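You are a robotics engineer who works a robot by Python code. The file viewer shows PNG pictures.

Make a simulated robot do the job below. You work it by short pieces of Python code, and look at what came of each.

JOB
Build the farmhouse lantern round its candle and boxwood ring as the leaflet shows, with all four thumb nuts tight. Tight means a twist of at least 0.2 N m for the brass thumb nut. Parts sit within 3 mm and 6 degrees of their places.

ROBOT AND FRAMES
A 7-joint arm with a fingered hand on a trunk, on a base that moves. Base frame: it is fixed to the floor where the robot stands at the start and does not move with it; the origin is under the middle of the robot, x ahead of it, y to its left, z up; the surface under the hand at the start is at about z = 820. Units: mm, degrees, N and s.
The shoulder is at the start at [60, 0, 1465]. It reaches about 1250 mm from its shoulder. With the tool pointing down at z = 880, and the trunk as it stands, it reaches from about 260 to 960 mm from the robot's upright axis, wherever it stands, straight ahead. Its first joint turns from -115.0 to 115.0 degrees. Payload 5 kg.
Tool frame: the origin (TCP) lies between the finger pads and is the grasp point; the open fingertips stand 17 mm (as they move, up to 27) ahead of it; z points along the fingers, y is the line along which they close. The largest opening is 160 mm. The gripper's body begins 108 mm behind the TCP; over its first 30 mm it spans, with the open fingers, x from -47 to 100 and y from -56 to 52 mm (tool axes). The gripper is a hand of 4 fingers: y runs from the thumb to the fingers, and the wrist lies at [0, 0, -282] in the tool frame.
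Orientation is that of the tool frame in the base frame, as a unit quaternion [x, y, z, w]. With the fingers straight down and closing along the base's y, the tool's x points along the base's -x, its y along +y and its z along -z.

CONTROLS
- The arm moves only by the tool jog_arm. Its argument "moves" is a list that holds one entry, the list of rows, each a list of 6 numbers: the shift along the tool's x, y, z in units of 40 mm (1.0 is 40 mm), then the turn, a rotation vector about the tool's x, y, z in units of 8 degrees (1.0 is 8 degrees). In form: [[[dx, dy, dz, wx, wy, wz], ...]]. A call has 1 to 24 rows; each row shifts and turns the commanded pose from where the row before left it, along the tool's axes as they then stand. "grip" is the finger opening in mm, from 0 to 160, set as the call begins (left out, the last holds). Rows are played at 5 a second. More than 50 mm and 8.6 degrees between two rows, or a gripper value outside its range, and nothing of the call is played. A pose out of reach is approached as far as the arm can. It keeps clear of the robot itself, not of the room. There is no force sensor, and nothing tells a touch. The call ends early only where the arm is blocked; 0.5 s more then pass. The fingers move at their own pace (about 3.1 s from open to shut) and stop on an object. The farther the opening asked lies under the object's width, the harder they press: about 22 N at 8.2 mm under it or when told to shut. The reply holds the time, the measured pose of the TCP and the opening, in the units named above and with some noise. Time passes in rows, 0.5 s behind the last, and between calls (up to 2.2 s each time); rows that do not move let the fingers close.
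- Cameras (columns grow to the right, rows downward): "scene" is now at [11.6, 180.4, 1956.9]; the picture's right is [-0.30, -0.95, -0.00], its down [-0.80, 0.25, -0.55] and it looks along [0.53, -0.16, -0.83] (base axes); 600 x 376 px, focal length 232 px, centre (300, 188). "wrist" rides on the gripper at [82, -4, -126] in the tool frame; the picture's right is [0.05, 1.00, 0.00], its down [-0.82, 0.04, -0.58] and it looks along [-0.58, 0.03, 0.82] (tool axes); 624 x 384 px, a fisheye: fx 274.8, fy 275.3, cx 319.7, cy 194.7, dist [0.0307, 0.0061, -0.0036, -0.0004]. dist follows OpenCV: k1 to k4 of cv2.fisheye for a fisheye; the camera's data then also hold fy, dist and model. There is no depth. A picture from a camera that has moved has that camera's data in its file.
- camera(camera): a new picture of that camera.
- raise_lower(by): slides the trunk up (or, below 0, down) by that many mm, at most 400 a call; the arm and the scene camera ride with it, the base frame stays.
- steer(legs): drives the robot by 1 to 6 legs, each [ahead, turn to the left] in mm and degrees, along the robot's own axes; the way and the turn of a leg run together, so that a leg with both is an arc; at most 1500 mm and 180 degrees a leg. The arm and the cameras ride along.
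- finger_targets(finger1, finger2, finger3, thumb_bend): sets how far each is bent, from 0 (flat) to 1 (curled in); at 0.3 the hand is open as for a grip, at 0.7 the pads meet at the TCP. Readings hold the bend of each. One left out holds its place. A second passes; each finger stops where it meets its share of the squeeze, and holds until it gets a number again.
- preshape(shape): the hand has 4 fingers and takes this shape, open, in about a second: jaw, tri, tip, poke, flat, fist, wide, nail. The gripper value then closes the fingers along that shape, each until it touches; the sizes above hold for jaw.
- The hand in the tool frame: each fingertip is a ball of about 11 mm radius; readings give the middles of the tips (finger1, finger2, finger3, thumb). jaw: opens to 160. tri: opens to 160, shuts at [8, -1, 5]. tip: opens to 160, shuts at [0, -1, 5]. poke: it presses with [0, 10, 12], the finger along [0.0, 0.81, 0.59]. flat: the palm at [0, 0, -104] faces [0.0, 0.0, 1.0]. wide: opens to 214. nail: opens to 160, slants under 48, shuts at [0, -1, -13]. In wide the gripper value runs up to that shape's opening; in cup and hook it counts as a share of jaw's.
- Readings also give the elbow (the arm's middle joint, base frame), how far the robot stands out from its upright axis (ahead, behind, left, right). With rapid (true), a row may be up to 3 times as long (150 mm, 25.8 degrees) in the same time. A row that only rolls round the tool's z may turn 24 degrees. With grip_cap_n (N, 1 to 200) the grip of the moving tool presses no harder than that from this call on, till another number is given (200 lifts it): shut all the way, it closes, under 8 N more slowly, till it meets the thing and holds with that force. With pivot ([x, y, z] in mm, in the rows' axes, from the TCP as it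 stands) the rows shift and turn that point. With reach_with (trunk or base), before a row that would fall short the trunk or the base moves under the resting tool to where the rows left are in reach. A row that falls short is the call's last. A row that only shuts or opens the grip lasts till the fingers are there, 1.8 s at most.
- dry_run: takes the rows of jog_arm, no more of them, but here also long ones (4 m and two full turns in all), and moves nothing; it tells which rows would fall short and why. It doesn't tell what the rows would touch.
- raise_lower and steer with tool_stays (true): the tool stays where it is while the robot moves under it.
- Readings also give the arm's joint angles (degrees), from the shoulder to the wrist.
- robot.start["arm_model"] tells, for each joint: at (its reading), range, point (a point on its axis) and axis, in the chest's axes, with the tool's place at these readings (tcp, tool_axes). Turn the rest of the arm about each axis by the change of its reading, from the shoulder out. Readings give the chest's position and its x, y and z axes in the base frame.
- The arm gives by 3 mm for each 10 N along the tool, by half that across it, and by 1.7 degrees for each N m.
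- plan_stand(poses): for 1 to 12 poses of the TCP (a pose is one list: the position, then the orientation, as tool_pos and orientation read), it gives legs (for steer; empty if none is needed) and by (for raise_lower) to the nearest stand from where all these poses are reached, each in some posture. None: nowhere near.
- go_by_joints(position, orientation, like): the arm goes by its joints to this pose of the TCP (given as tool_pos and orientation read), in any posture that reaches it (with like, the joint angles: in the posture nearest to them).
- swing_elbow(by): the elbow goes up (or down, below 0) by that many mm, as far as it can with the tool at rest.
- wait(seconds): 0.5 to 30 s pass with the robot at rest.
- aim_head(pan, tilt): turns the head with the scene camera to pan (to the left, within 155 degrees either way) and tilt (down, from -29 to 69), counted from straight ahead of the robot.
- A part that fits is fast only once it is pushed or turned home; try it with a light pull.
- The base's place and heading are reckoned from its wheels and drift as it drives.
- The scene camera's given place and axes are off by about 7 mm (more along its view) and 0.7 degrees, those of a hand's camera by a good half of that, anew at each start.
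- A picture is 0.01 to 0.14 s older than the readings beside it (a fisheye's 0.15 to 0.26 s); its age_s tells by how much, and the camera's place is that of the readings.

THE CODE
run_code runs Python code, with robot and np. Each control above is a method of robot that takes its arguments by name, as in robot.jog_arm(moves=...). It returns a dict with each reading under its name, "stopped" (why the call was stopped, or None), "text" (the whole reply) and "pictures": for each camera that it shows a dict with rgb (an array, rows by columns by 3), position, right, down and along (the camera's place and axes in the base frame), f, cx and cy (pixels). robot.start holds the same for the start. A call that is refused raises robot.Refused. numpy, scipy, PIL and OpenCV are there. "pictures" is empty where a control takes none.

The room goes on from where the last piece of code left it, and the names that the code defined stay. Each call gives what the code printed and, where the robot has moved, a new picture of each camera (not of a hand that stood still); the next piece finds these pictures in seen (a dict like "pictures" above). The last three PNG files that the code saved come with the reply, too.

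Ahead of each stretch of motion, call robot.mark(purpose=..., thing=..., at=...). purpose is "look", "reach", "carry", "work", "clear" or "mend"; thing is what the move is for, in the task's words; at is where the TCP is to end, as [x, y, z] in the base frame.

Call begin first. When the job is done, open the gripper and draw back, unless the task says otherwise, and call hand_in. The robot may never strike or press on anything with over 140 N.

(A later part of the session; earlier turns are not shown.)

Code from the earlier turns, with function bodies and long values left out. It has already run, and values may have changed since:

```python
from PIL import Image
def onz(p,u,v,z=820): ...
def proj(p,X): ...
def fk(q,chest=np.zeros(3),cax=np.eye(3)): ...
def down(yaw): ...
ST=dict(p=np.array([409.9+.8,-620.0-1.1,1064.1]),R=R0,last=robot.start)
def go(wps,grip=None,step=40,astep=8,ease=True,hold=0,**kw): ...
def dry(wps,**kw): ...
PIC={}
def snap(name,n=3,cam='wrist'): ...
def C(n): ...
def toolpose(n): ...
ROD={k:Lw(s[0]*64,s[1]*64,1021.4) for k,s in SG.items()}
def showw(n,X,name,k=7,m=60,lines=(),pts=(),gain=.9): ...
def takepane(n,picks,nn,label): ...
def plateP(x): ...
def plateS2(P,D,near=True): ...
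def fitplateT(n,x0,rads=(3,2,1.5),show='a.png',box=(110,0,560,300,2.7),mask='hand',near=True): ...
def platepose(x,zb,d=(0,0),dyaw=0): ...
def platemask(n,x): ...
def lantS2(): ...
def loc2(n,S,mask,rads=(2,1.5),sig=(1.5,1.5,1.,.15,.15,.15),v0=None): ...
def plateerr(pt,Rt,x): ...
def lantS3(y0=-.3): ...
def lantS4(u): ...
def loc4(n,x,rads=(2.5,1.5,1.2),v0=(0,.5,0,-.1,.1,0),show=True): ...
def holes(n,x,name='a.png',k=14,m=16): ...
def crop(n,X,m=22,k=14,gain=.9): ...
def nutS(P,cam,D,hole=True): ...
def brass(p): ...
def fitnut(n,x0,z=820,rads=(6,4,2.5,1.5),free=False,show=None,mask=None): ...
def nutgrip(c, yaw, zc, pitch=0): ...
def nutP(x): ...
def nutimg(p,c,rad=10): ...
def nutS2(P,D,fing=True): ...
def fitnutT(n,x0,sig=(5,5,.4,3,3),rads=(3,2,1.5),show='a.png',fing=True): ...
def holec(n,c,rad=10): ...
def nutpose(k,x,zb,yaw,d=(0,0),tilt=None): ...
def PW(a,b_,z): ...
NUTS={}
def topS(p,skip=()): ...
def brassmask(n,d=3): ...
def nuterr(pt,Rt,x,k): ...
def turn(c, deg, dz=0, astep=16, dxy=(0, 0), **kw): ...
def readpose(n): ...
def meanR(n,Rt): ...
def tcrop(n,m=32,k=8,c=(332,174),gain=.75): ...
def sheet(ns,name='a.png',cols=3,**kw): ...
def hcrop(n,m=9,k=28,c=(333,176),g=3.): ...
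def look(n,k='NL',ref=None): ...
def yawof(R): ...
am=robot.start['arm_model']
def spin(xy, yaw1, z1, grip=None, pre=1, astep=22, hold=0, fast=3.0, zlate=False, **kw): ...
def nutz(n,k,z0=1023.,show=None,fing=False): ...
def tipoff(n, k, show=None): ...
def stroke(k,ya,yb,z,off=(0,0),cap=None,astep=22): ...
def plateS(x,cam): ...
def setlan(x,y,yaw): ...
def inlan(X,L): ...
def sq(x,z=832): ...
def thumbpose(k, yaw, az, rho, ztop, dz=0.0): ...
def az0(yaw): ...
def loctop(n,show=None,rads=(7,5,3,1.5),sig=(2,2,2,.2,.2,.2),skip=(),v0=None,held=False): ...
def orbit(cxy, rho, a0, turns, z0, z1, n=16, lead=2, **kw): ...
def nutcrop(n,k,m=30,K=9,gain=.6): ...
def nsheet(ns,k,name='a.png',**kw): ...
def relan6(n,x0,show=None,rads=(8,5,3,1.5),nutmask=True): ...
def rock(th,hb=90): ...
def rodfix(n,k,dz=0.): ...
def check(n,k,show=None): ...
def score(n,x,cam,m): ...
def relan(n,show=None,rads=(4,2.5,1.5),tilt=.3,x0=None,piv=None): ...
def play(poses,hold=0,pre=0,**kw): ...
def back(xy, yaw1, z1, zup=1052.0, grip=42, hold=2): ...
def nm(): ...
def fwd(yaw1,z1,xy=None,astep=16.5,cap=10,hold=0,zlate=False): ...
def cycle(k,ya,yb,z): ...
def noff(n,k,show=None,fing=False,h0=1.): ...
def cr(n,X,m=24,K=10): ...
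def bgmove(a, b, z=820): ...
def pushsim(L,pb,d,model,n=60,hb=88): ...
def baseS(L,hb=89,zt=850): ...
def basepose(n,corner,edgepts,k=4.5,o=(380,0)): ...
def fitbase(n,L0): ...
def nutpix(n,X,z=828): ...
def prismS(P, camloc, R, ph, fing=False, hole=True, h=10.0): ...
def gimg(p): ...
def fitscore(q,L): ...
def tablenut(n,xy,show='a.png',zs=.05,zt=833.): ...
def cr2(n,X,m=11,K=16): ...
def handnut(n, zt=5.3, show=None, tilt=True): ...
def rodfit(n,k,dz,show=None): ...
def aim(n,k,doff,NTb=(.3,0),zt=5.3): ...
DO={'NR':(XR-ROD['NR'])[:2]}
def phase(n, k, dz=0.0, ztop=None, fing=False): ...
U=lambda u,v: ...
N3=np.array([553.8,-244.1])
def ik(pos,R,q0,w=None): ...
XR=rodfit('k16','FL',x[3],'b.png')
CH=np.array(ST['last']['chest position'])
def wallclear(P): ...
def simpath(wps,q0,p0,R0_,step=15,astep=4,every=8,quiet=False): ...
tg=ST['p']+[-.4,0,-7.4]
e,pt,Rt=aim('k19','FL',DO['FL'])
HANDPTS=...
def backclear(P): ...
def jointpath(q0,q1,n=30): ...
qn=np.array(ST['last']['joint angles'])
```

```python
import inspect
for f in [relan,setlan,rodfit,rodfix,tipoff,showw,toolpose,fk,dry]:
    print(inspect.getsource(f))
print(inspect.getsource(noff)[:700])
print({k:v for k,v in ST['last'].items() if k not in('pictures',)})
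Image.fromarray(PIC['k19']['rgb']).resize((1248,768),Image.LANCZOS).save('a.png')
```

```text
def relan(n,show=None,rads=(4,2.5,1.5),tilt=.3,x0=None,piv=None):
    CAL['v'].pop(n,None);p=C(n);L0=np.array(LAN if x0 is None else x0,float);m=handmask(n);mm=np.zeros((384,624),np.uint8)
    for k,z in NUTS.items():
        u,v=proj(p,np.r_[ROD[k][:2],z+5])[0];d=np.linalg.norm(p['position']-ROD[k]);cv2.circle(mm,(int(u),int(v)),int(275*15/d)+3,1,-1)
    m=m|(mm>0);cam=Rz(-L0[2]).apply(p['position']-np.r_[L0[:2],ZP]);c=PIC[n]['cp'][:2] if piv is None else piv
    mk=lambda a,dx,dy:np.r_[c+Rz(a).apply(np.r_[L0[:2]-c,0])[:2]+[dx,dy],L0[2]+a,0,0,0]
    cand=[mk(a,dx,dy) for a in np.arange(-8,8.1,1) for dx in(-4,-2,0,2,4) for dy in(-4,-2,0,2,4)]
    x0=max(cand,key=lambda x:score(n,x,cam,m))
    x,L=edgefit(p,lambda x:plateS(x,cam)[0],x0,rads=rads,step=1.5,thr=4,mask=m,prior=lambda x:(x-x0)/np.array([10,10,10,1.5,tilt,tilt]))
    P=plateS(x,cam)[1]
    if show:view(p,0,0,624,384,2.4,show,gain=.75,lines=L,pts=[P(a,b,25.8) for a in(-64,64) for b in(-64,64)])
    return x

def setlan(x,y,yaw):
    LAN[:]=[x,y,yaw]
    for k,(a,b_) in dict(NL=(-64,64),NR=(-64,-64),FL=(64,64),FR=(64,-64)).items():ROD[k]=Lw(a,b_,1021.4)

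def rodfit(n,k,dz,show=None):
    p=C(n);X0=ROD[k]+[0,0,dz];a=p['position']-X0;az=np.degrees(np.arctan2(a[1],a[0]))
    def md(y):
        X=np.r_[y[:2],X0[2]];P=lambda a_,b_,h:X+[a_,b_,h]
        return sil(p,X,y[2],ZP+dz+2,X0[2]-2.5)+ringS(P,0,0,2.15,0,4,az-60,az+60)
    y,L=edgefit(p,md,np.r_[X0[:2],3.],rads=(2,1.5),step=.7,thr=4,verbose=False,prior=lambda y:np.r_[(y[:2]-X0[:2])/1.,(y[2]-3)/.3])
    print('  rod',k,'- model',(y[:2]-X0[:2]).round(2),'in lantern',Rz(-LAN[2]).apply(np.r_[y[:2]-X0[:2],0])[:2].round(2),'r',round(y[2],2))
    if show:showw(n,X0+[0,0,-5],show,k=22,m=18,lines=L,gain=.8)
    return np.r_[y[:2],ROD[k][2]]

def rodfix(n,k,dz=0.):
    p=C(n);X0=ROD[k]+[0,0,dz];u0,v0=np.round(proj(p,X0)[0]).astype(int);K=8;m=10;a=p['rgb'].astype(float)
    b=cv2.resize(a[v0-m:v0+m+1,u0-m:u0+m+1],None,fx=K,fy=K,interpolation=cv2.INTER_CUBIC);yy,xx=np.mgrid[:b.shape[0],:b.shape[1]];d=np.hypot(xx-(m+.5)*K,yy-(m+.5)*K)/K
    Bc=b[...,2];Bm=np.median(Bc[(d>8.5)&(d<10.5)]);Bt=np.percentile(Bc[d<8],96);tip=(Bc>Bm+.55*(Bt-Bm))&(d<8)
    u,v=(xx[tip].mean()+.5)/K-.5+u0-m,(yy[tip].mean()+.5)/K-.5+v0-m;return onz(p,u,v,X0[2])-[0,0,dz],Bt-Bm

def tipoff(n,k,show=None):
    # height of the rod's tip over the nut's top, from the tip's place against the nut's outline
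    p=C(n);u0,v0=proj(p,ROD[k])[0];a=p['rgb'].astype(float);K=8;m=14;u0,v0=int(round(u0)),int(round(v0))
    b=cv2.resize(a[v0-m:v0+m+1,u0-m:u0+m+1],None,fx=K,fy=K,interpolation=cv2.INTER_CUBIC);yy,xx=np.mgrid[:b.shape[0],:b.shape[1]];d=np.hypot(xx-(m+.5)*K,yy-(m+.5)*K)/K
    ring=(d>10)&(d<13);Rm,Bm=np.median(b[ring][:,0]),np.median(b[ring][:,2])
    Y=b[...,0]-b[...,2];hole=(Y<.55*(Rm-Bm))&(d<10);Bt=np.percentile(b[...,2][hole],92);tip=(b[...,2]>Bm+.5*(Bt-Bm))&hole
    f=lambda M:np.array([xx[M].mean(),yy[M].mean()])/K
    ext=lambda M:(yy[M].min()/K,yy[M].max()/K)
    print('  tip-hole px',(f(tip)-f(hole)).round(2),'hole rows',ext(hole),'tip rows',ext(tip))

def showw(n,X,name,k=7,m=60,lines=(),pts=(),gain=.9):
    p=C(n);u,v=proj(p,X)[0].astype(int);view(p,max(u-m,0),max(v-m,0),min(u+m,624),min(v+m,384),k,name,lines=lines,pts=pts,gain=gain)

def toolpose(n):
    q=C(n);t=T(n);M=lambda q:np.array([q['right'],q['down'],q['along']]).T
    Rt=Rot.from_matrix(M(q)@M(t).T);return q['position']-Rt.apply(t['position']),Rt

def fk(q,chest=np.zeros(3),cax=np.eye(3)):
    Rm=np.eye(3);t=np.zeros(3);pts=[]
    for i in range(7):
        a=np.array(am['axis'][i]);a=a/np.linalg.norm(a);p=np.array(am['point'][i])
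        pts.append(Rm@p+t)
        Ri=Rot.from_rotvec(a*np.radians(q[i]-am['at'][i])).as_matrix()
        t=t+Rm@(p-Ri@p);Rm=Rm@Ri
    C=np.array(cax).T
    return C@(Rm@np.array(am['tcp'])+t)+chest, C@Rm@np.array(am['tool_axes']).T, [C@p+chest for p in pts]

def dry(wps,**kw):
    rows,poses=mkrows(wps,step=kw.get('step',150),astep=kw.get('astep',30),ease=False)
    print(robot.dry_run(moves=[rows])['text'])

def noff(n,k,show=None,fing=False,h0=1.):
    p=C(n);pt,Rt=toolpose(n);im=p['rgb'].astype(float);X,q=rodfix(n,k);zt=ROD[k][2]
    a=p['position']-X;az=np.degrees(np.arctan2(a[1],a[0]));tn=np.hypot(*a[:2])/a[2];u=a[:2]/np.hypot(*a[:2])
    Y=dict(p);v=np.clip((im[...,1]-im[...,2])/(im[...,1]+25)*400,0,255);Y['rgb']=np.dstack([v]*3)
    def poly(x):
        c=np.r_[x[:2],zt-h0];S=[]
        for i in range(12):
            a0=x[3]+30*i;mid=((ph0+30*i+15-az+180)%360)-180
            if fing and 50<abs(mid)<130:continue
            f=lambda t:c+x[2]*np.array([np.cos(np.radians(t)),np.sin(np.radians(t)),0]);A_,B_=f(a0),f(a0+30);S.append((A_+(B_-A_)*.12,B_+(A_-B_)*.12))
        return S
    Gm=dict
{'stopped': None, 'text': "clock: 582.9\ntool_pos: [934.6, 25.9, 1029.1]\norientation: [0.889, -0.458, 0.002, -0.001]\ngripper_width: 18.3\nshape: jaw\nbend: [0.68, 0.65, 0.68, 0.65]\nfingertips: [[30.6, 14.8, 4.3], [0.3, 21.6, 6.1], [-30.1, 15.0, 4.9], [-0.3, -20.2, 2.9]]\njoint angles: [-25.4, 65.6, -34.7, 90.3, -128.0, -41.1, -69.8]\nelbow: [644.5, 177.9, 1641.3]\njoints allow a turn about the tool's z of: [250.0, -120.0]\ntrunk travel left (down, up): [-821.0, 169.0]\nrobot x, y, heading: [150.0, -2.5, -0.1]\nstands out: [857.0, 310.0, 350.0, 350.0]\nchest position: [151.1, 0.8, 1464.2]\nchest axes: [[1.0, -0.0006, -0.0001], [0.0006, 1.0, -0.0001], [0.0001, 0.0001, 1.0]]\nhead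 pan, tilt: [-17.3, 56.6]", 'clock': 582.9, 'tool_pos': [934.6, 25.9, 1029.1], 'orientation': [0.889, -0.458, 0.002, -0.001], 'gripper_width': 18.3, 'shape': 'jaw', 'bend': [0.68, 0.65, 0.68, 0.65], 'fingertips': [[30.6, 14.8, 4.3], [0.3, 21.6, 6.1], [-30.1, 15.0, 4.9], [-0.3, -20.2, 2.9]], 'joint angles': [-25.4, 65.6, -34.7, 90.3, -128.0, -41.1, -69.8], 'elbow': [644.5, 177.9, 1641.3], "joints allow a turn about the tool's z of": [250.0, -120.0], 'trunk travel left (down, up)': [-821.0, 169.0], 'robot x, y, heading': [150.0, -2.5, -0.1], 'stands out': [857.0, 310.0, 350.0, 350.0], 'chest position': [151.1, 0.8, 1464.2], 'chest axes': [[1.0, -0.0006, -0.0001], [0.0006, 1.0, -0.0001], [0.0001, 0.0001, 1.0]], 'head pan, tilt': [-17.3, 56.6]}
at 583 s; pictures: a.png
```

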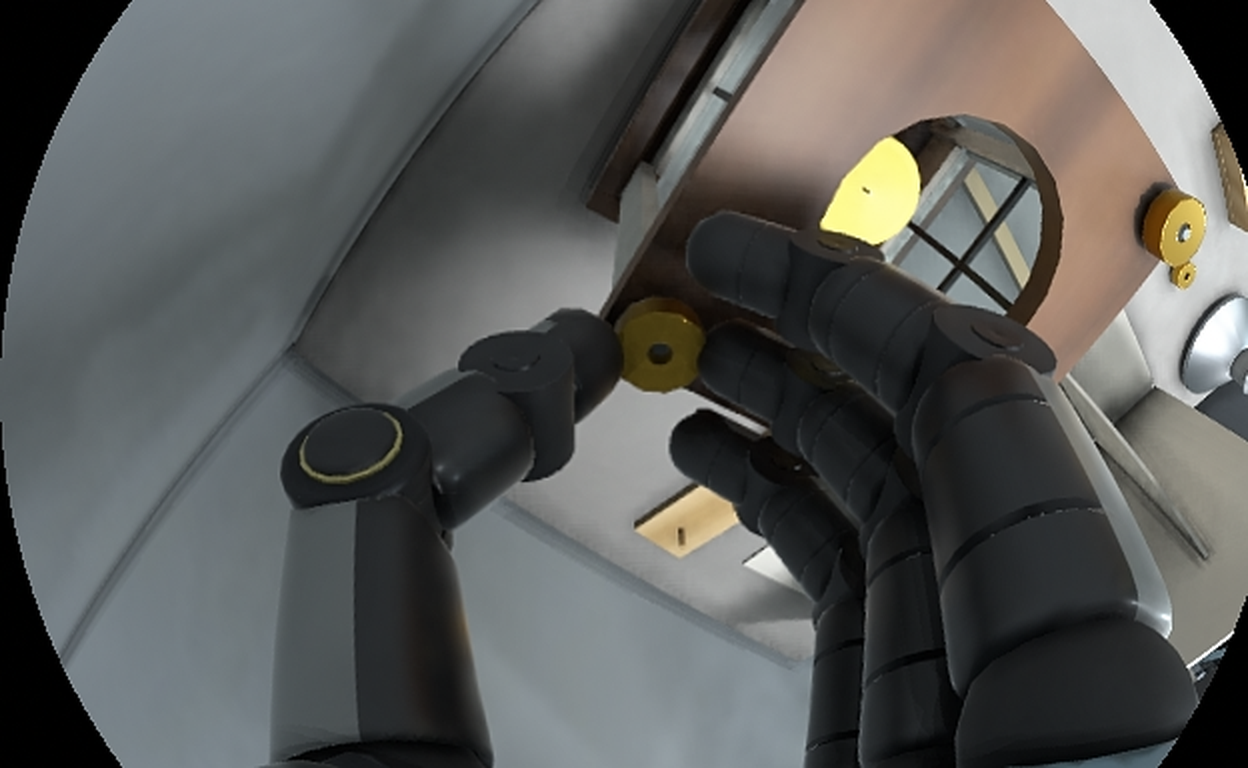

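```python
print(am['range'])
q0=np.array(ST['last']['joint angles']);NT,tl=handnut('k19',zt=5.3)
q1,o=simpath([(ST['p'],down(76)),([931,24,1075],down(76)),([880,-10,1130],down(70))],q0,ST['p'],ST['R'],every=4)
print(q1.round(0))
print('reverse jog route')
q2,o=simpath([([760,-200,1110],down(50)),([700,-280,1020],down(40)),([625,-275,930],down(86)),([554,-250,872],down(95))],q1,[880,-10,1130],down(70),every=4)
for nme in ['k10','k11','k12','k13','k14','k15','k16','k17']:
    if nme in PIC:print(nme,PIC[nme]['cp'].round(0),round(yawof(PIC[nme]['cR'])))
print(N3)
```

```text
[[-112.0, 112.0], [-18.0, 155.0], [-147.0, 147.0], [2.0, 147.0], [-164.0, 164.0], [-115.0, 115.0], [-172.0, 172.0]]
  k19 nut top in tool [1.12, 1.07, 5.3] phase 9.6 tilt 3.1
[ 932.   24. 1028.] 122 [ -26.   66.  -35.   91. -127.  -42.  -67.] [ 645.  182. 1637.] wall 157
[ 932.   24. 1028.] 107 [ -27.   67.  -38.   91. -124.  -43.  -53.] [ 643.  194. 1629.] wall 145
[ 932.   24. 1028.] 91 [ -29.   68.  -40.   91. -121.  -45.  -40.] [ 641.  206. 1621.] wall 134
[ 932.   24. 1028.] 76 [ -30.   69.  -43.   91. -119.  -46.  -26.] [ 639.  216. 1613.] wall 124
[ 925.   20. 1082.] 75 [ -32.   65.  -46.   94. -121.  -49.  -25.] [ 622.  220. 1651.] wall 122
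[ 889.   -4. 1120.] 71 [ -33.   60.  -48.  101. -121.  -49.  -25.] [ 603.  217. 1690.] wall 127
[ 880.  -10. 1130.] 70 [ -33.   59.  -49.  102. -121.  -49.  -25.] [ 597.  217. 1700.] wall 128
[ -33.   59.  -49.  102. -121.  -49.  -25.]
reverse jog route
[ 872.  -23. 1129.] 69 [ -33.   58.  -49.  103. -121.  -48.  -25.] [ 599.  211. 1702.] wall 133
[ 840.  -73. 1123.] 63 [ -29.   57.  -49.  108. -118.  -46.  -28.] [ 607.  187. 1709.] wall 157
[ 808. -123. 1118.] 58 [ -25.   57.  -49.  111. -116.  -45.  -30.] [ 617.  158. 1713.] wall 184
[ 777. -174. 1113.] 53 [ -21.   57.  -49.  114. -114.  -44.  -33.] [ 627.  125. 1715.] wall 216
[ 747. -217. 1091.] 48 [ -16.   58.  -48.  116. -110.  -42.  -36.] [ 643.   90. 1703.] wall 249
[ 721. -252. 1051.] 43 [ -10.   61.  -46.  116. -105.  -40.  -40.] [ 662.   52. 1677.] wall 285
[ 694. -280. 1013.] 44 [ -5.  64. -43. 116. -99. -38. -48.] [ 676.   15. 1651.] wall 320
[ 668. -278.  982.] 60 [ -2.  66. -39. 118. -93. -35. -71.] [ 681.   -6. 1638.] wall 340
[ 642. -276.  951.] 75 [ -1.  69. -37. 119. -86. -34. -95.] [ 689.  -19. 1614.] wall 353
[ 610. -270.  918.] 88 [  -1.   73.  -37.  121.  -76.  -36. -116.] [ 699.  -19. 1578.] wall 351
[ 565. -254.  881.] 94 [  -2.   79.  -37.  124.  -65.  -40. -131.] [ 708.   -6. 1527.] wall 337
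[ 554. -250.  872.] 95 [  -3.   81.  -36.  124.  -62.  -42. -135.] [ 710.   -2. 1512.] wall 333
k10 [ 829. -124. 1036.] 112
k11 [ 829. -124. 1029.] 112
k12 [ 612. -248.  874.] 90
k13 [ 614. -235.  840.] 101
k14 [ 613. -232.  837.] 106
k15 [ 619. -254.  882.] 106
k16 [ 934.   23. 1067.] 126
k17 [ 932.   23. 1044.] 126
[ 553.8 -244.1]
at 583 s; pictures: none, as the robot has not moved
```

```python
print(HANDPTS.round(0).tolist())
def jclear(q0,q1,n=40,pr=False):
    o=[]
    for f in np.linspace(0,1,n):
        q=np.array(q0)+(np.array(q1)-q0)*f;p_,M,pts=fk(q,CH);H=HANDPTS@M.T+p_
        dl=np.linalg.norm(np.maximum(np.abs(H-[880,-50,922])-[105,105,102],0),axis=1).min()
        df=np.linalg.norm(np.maximum(np.abs(H-[570,0,953])-[45,178,133],0),axis=1).min()
        o.append((backclear(H).min(),H[:,2].min(),wallclear(pts[3]),dl,df))
        if pr and int(f*(n-1)+.5)%4==0:print(p_.round(0),'tilt',round(np.degrees(np.arccos(-M[2,2]))),np.round(o[-1]))
    o=np.array(o);return 'back %.0f lowest %.0f elbowwall %.0f lantern %.0f leaflet %.0f'%tuple(o.min(0))
for pe,ye in [((720,-280,1100),60),((740,-280,1080),60),((760,-280,1050),50),((720,-300,1050),70),((700,-300,1100),80)]:
    for like in([10,55,35,115,-52,34,-110],[0,55,20,115,-40,25,-110],[20,55,50,115,-70,40,-90]):
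        qe=ik(np.array(pe,float),down(ye),like);print(pe,ye,qe.round(0),fk(qe,CH)[2][3].round(0),jclear(q1,qe))
r=robot.camera(camera='scene');Image.fromarray(r['pictures']['scene']['rgb']).resize((1500,940),Image.LANCZOS).save('a.png')
```

```text
[[30.0, 31.0, 17.0], [-30.0, 31.0, 17.0], [0.0, -34.0, 17.0], [42.0, 68.0, -55.0], [-42.0, 68.0, -55.0], [0.0, -80.0, -55.0], [103.0, 20.0, -126.0], [103.0, -20.0, -126.0], [103.0, 0.0, -165.0], [-50.0, 57.0, -140.0], [-50.0, -57.0, -140.0], [50.0, 57.0, -140.0], [50.0, -57.0, -140.0]]
(720, -280, 1100) 60 [  54.   49.   31.  115.  -50.   30. -136.] [ 464. -309. 1766.] back 77 lowest 1008 elbowwall 128 lantern 0 leaflet 101
(720, -280, 1100) 60 [  48.   46.   23.  115.  -40.   26. -144.] [ 485. -275. 1780.] back 67 lowest 1028 elbowwall 128 lantern 11 leaflet 101
(720, -280, 1100) 60 [  64.   55.   45.  115.  -65.   39. -126.] [ 424. -370. 1726.] back 89 lowest 967 elbowwall 128 lantern 0 leaflet 98
(740, -280, 1080) 60 [  52.   52.   30.  112.  -51.   31. -135.] [ 483. -313. 1745.] back 72 lowest 997 elbowwall 128 lantern 0 leaflet 105
(740, -280, 1080) 60 [  46.   49.   23.  112.  -41.   27. -143.] [ 503. -279. 1759.] back 62 lowest 1017 elbowwall 128 lantern 1 leaflet 105
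(740, -280, 1080) 60 [  62.   58.   44.  112.  -66.   40. -126.] [ 444. -372. 1705.] back 87 lowest 957 elbowwall 128 lantern 0 leaflet 105
(760, -280, 1050) 50 [  49.   55.   27.  109.  -50.   29. -126.] [ 511. -308. 1721.] back 66 lowest 984 elbowwall 128 lantern 0 leaflet 114
(760, -280, 1050) 50 [  43.   53.   20.  109.  -39.   25. -134.] [ 531. -275. 1734.] back 55 lowest 1001 elbowwall 128 lantern 0 leaflet 114
(760, -280, 1050) 50 [  58.   60.   41.  109.  -66.   38. -116.] [ 471. -368. 1682.] back 83 lowest 945 elbowwall 128 lantern 0 leaflet 113
(720, -300, 1050) 70 [  54.   54.   29.  113.  -56.   29. -144.] [ 478. -334. 1725.] back 79 lowest 979 elbowwall 128 lantern 0 leaflet 84
(720, -300, 1050) 70 [  49.   52.   22.  113.  -46.   25. -151.] [ 500. -303. 1739.] back 70 lowest 995 elbowwall 128 lantern 0 leaflet 84
(720, -300, 1050) 70 [  64.   60.   41.  113.  -69.   38. -135.] [ 436. -387. 1687.] back 89 lowest 943 elbowwall 128 lantern 0 leaflet 84
(700, -300, 1100) 80 [  60.   50.   34.  116.  -55.   32. -155.] [ 437. -334. 1761.] back 82 lowest 1000 elbowwall 128 lantern 0 leaflet 91
(700, -300, 1100) 80 [  53.   47.   27.  116.  -46.   27. -162.] [ 459. -301. 1777.] back 73 lowest 1021 elbowwall 128 lantern 3 leaflet 96
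(700, -300, 1100) 80 [  69.   56.   47.  116.  -68.   41. -147.] [ 396. -388. 1720.] back 91 lowest 961 elbowwall 128 lantern 0 leaflet 79
at 583 s; pictures: a.png
```

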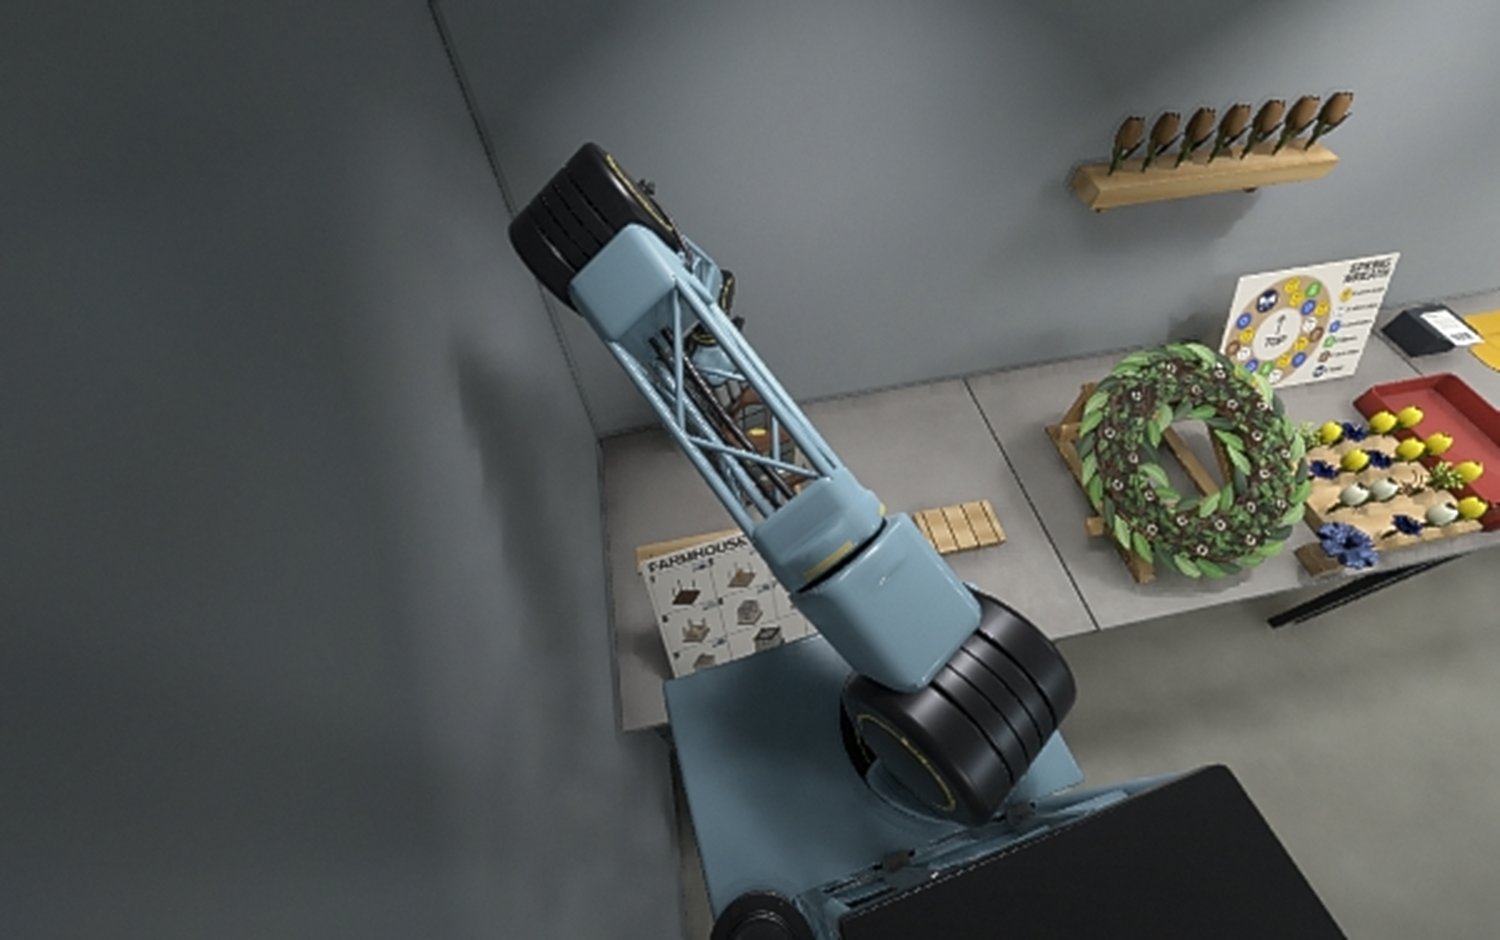

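```python
c=ST['p']+ST['R'].apply([1.1,1.1,0])
robot.mark(purpose='work',thing='brass thumb nut',at=[931.5,24.,1028.5])
r=turn(c,-48,astep=12,hold=1);ST['yaw']=78.
print(r['elbow'],wallclear(r['elbow']),r['fingertips'])
NUTS['FL']=1012.
pt,Rt,X,x=check('k20','FL',show='a.png');print(x.round(2))
NT,tl=handnut('k20',zt=5.3,show='b.png')
```

```text
t 584.4 pos [935.5, 23.2, 1029.1] err [ 2.9 -0.1  0.6] rot err [ 0.1 -0.1 -0.8] w 17.7 q [-30.2, 69.5, -43.2, 89.7, -118.8, -47.1, -26.4] stop None
[638.0, 216.7, 1607.3] 123.5404828 [[29.9, 14.3, 3.4], [0.4, 21.2, 7.3], [-30.1, 15.0, 4.9], [-0.3, -20.2, 2.9]]
fit [877.59, -47.8, 7.21, 0.72, 0.09, -0.69] sd [0.08, 0.16, 0.08, 0.19, 0.16, 0.22] n 218 med 0.14
  lantern [877.6 -47.8   7.2] change [-2.3  3.1 -1.3]
  hand z 1029.08 (cmd 1028.50) rod in tool [1.6 1.5 7.7] rod-model [ 0.9 -1.1] contrast 20
  tip-hole px [ 0.3 -1.6] hole rows (np.float64(11.0), np.float64(20.875)) tip rows (np.float64(11.0), np.float64(16.875))
[877.6 -47.8   7.2   0.7   0.1  -0.7]
  k20 nut top in tool [0.76, 1.22, 5.3] phase 15.5 tilt 2.4
at 584 s; pictures: scene, wrist, a.png, b.png
```

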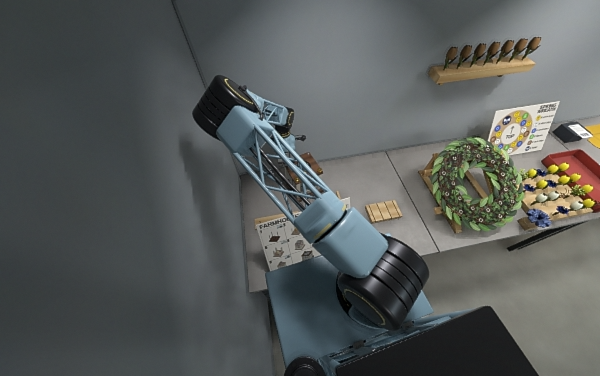

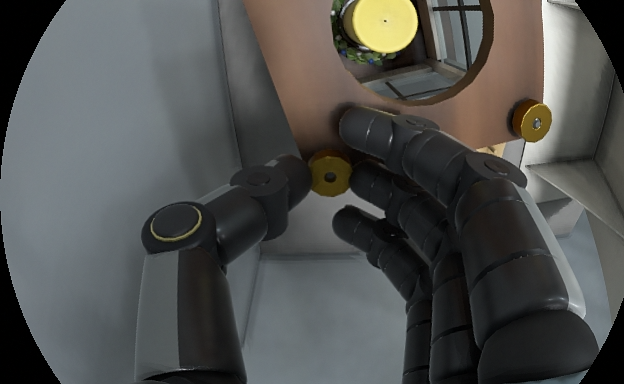

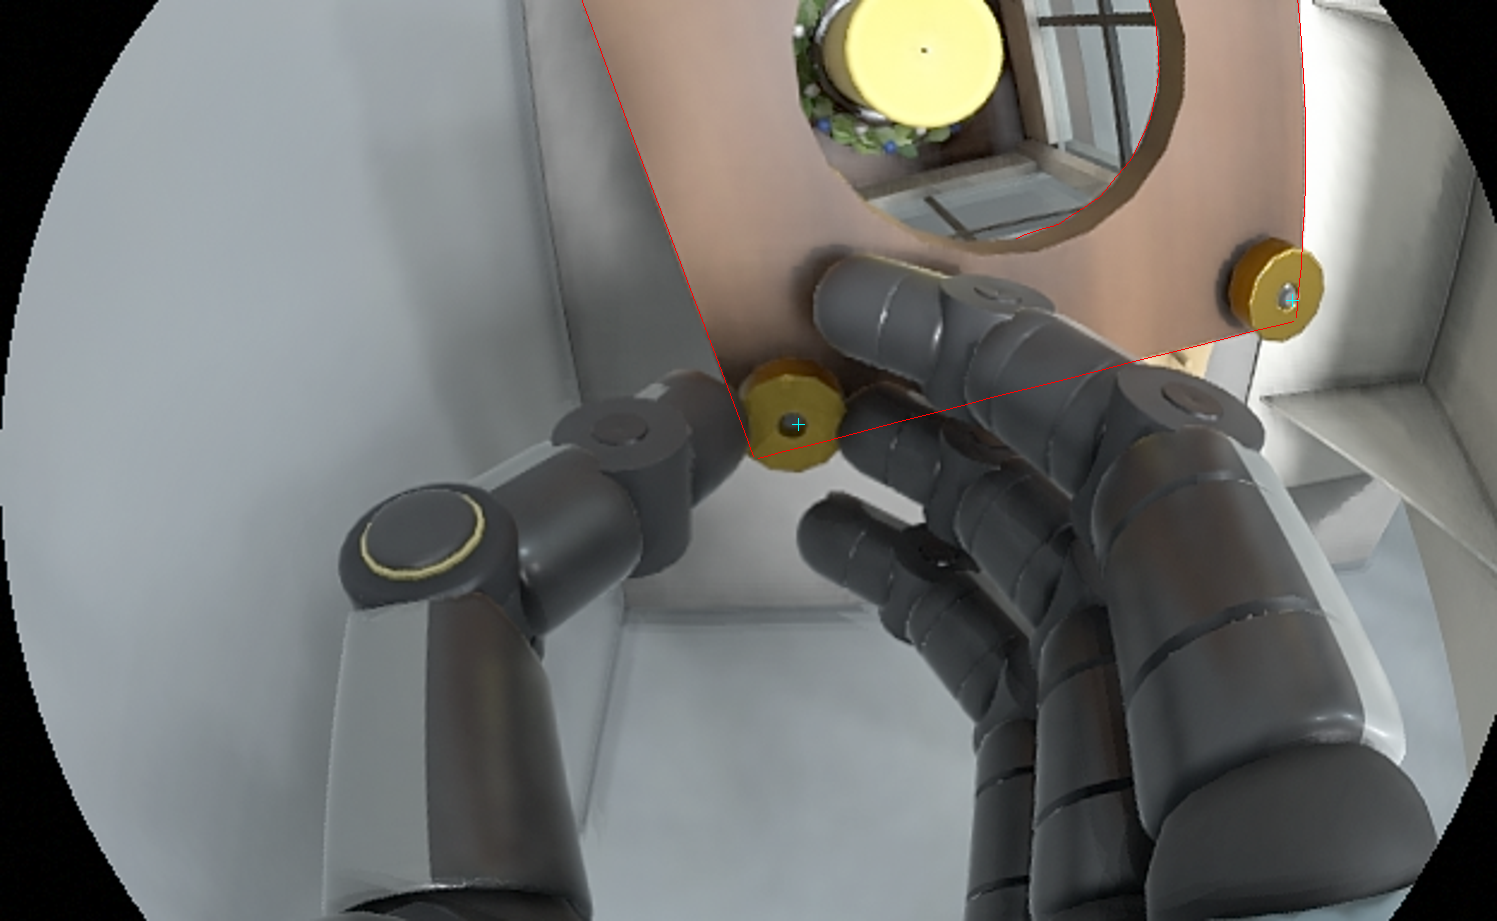

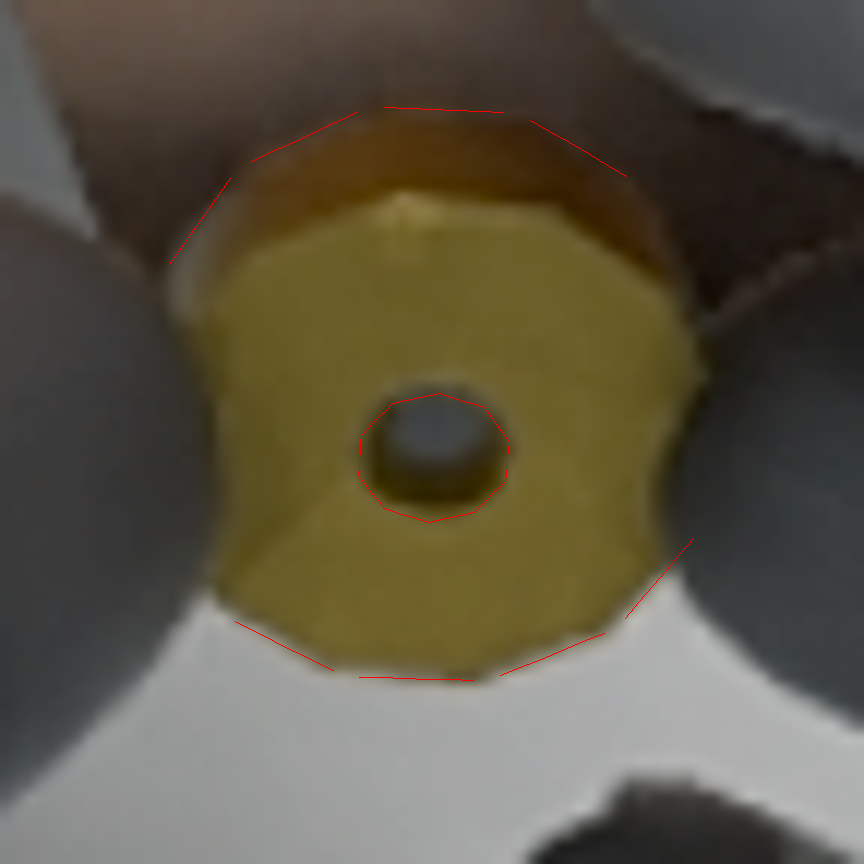

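```python
robot.mark(purpose='clear',thing='brass thumb nut',at=[925.,12.,1068.])
p=ST['p'].copy();R=ST['R']
r=play([(p+[0,0,5],R),(p+[0,0,17],R),(p+[-2,-4,31],R),(p+[-6,-11,40],R)],pre=2,hold=1,grip=42)
pt,Rt,X,x=check('k21','FL',show='a.png');print(x.round(2));showw('k21',ROD['FL'],'b.png',k=14,m=30,gain=.7)
W=[([860,-80,1085],down(80)),([760,-230,1065],down(84)),([690,-285,1000],down(88)),([625,-290,930],down(92)),([570,-275,885],down(95))]
q2,o=simpath(W,r['joint angles'],ST['p'],ST['R'],every=4)
```

```text
t 587.2 pos [928.7, 13.7, 1066.4] err [ 2.1  1.4 -2.1] rot err [ 0.1  0.1 -0.8] w 42.4 q [-30.8, 66.3, -44.9, 92.2, -120.3, -48.7, -27.0] stop None
  elbow [629.4, 214.6, 1638.5] tips [[29.7, 31.6, 5.1], [-0.3, 31.6, 7.5], [-30.1, 31.4, 6.2], [0.0, -34.8, 3.9]]
fit [879.72, -50.51, 8.9, 0.75, -0.26, -0.09] sd [0.07, 0.15, 0.08, 0.15, 0.17, 0.17] n 219 med 0.15
  lantern [879.7 -50.5   8.9] change [ 2.1 -2.7  1.7]
  hand z 1067.04 (cmd 1068.50) rod in tool [-9.8 -3.5 45.6] rod-model [ 0.6 -0.6] contrast 21
  tip-hole px [ 0.4 -1.5] hole rows (np.float64(11.375), np.float64(19.5)) tip rows (np.float64(11.5), np.float64(16.25))
[879.7 -50.5   8.9   0.8  -0.3  -0.1]
[ 918.    0. 1071.] 78 [ -30.   65.  -45.   95. -120.  -48.  -30.] [ 629.  209. 1647.] wall 132
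[ 884.  -47. 1079.] 79 [ -28.   62.  -44.  100. -119.  -45.  -38.] [ 629.  185. 1670.] wall 156
[ 850.  -95. 1083.] 80 [ -24.   60.  -44.  105. -118.  -43.  -46.] [ 632.  155. 1688.] wall 185
[ 818. -143. 1077.] 82 [ -19.   59.  -43.  108. -117.  -41.  -55.] [ 640.  119. 1695.] wall 220
[ 785. -192. 1070.] 83 [ -14.   58.  -42.  111. -115.  -39.  -63.] [ 646.   79. 1700.] wall 260
[ 752. -237. 1057.] 84 [  -8.   58.  -40.  113. -113.  -37.  -72.] [ 652.   36. 1699.] wall 301
[ 714. -266. 1022.] 87 [  -2.   60.  -36.  115. -108.  -33.  -84.] [ 661.   -9. 1685.] wall 346
[ 676. -286.  985.] 89 [   4.   62.  -32.  116. -101.  -28.  -97.] [ 666.  -55. 1667.] wall 391
[ 636. -289.  942.] 91 [   9.   65.  -28.  118.  -89.  -25. -114.] [ 671.  -92. 1640.] wall 427
[ 592. -281.  903.] 94 [   9.   70.  -28.  121.  -74.  -28. -132.] [ 684.  -95. 1598.] wall 428
[ 570. -275.  885.] 95 [   8.   73.  -29.  122.  -67.  -31. -138.] [ 693.  -87. 1572.] wall 420
at 587 s; pictures: scene, wrist, a.png, b.png
```

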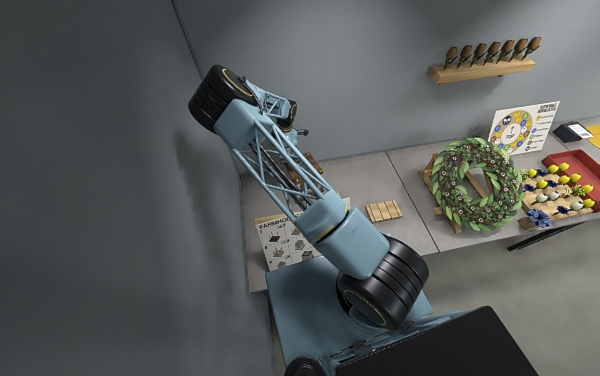

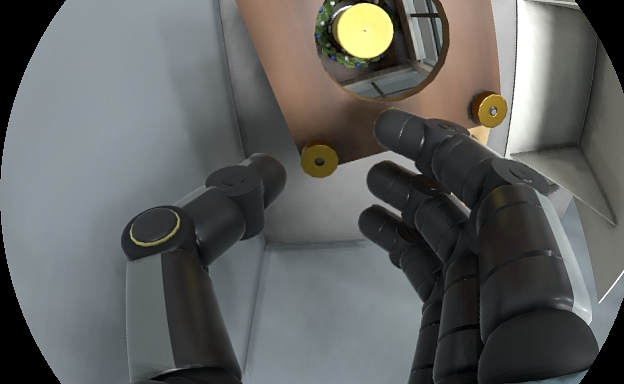

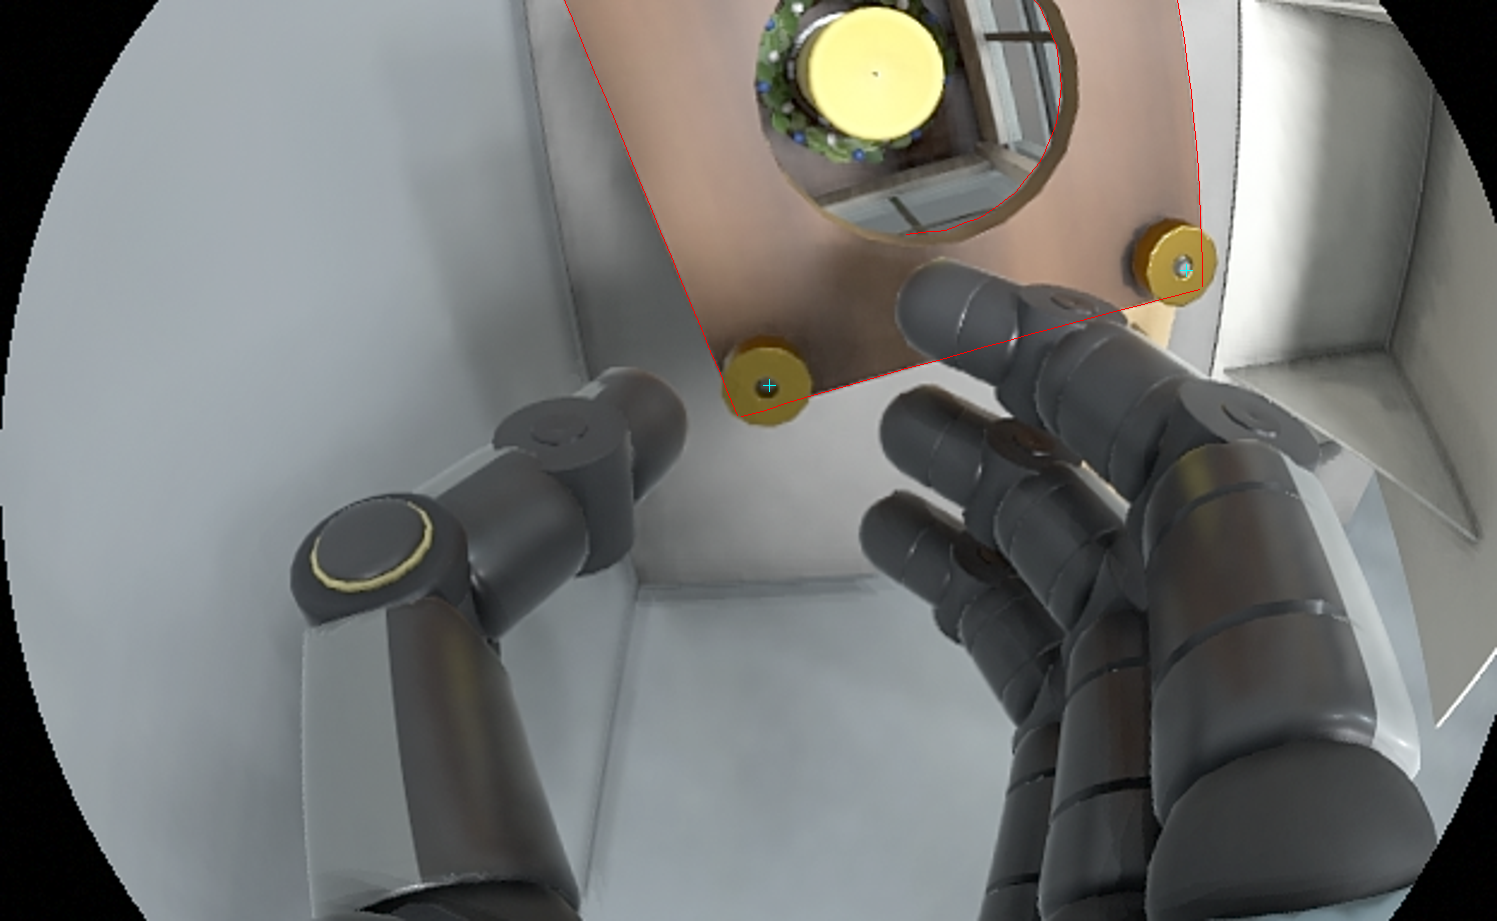

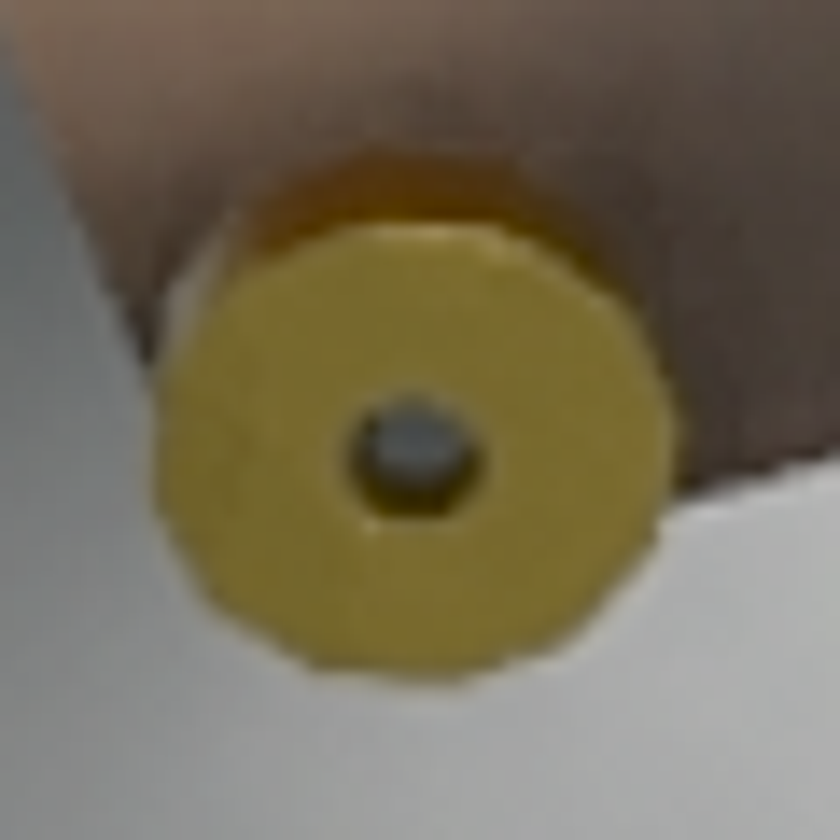

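```python
print(onz(C('k19'),1184/2,275/2,830).round(1))
ims=[]
for n in['k12','k15','k16','k17','k19']:
    p=C(n);uv=proj(p,np.r_[N3,830])[0];print(n,uv.round(1))
    try:print(nutpix(n,np.r_[N3,828]))
    except Exception as e:print(e)
showw('k15',np.r_[N3,830],'a.png',k=8,m=60,pts=[np.r_[N3,832.5]])
showw('k16',np.r_[N3,830],'b.png',k=14,m=30,pts=[np.r_[N3,832.5]])
```

```text
[ 552.8 -244.6  830. ]
k12 [407.8 152.8]
[ 556.2 -235.4  828. ]
k15 [403.2 176.1]
None
k16 [578.3 129.1]
[ 555.4 -242.9  828. ]
k17 [585.8 133.6]
[ 554.  -243.8  828. ]
k19 [591.7 137.3]
[ 578.3 -246.4  828. ]
at 587 s; pictures: a.png, b.png
```

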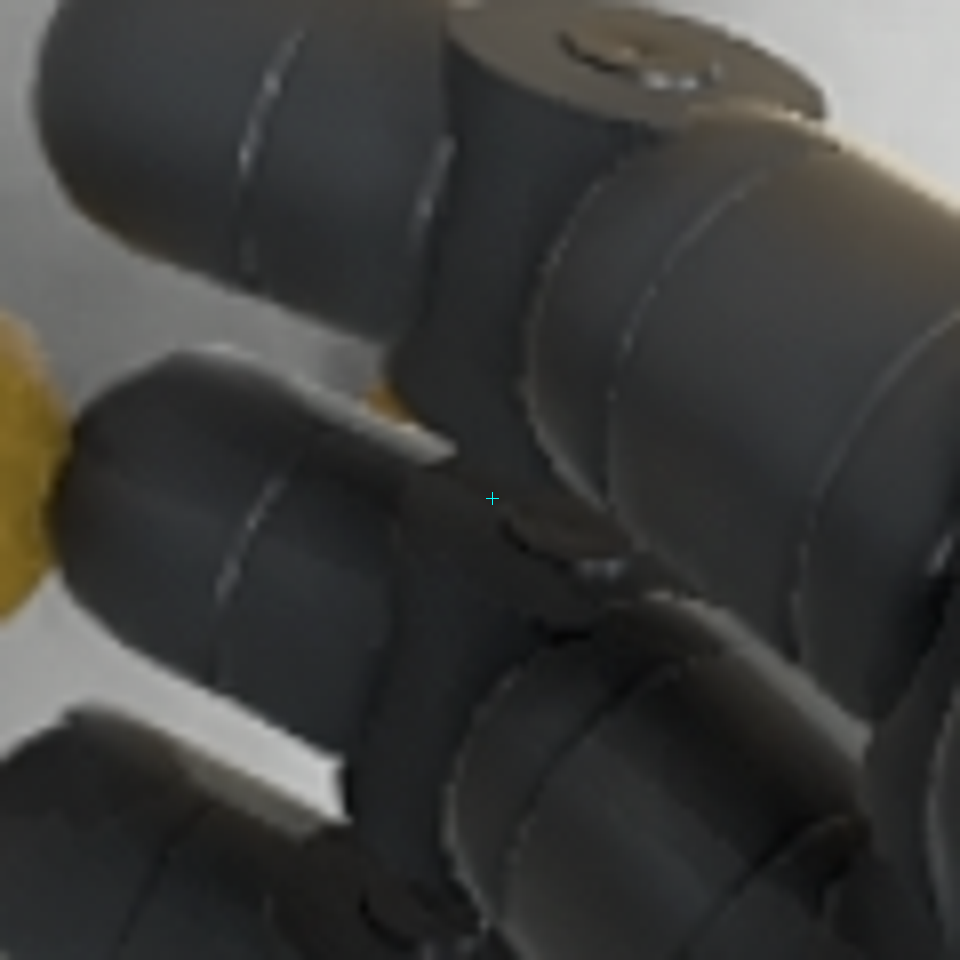

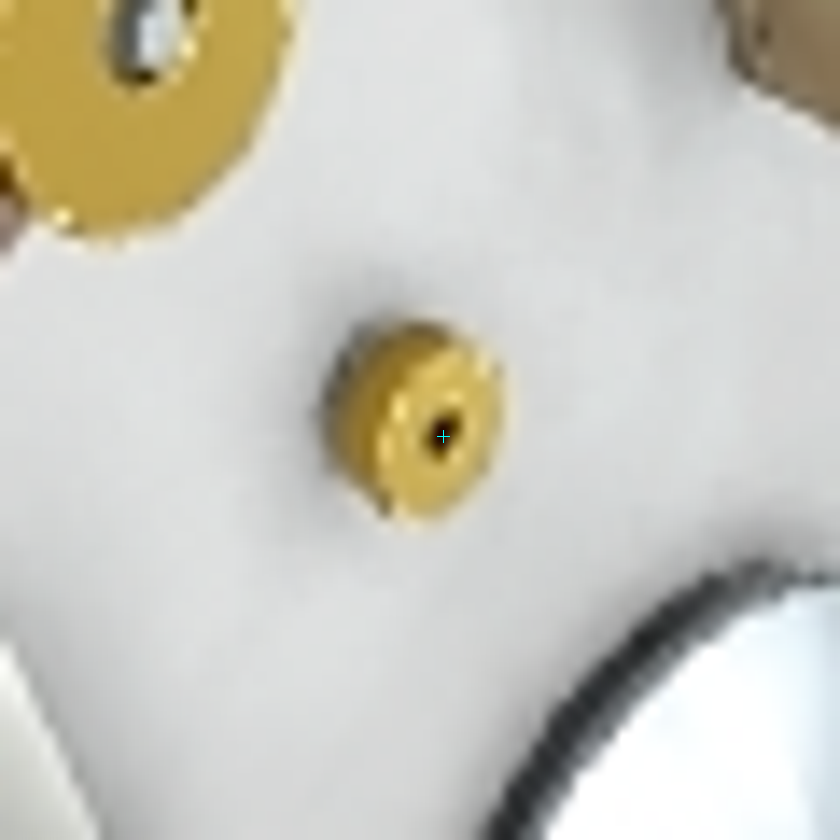

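```python
robot.mark(purpose='reach',thing='brass thumb nut',at=[554.,-256.,874.])
W=[([860,-80,1085],down(80)),([760,-230,1065],down(84)),([690,-285,1000],down(88)),([625,-290,935],down(92)),([570,-274,890],down(95)),([554,-256,874],down(95))]
r=go(W,grip=36,hold=1);ST['yaw']=95.;print(r['elbow'])
snap('k22',n=5);x,pt,Rt=tablenut('k22',N3,zt=832.5)
r=robot.camera(camera='scene');Image.fromarray(r['pictures']['scene']['rgb'][140:340,220:440]).resize((1100,1000),Image.LANCZOS).save('b.png')
```

```text
t 591.2 pos [551.1, -253.5, 873.0] err [-2.9  2.5 -1. ] rot err [ 0.1 -0.1 -0.5] w 36.6 q [7.9, 74.5, -27.1, 124.1, -59.6, -30.6, -144.6] stop None
[693.3, -86.5, 1562.9]
  nut [553.14, -241.38, -6.86, 832.48] flats at yaw 8.1 in tool [-11.87, -2.29, 42.51] hand [551.87, -253.53, 874.96]
at 591 s; pictures: scene, wrist, a.png, b.png
```

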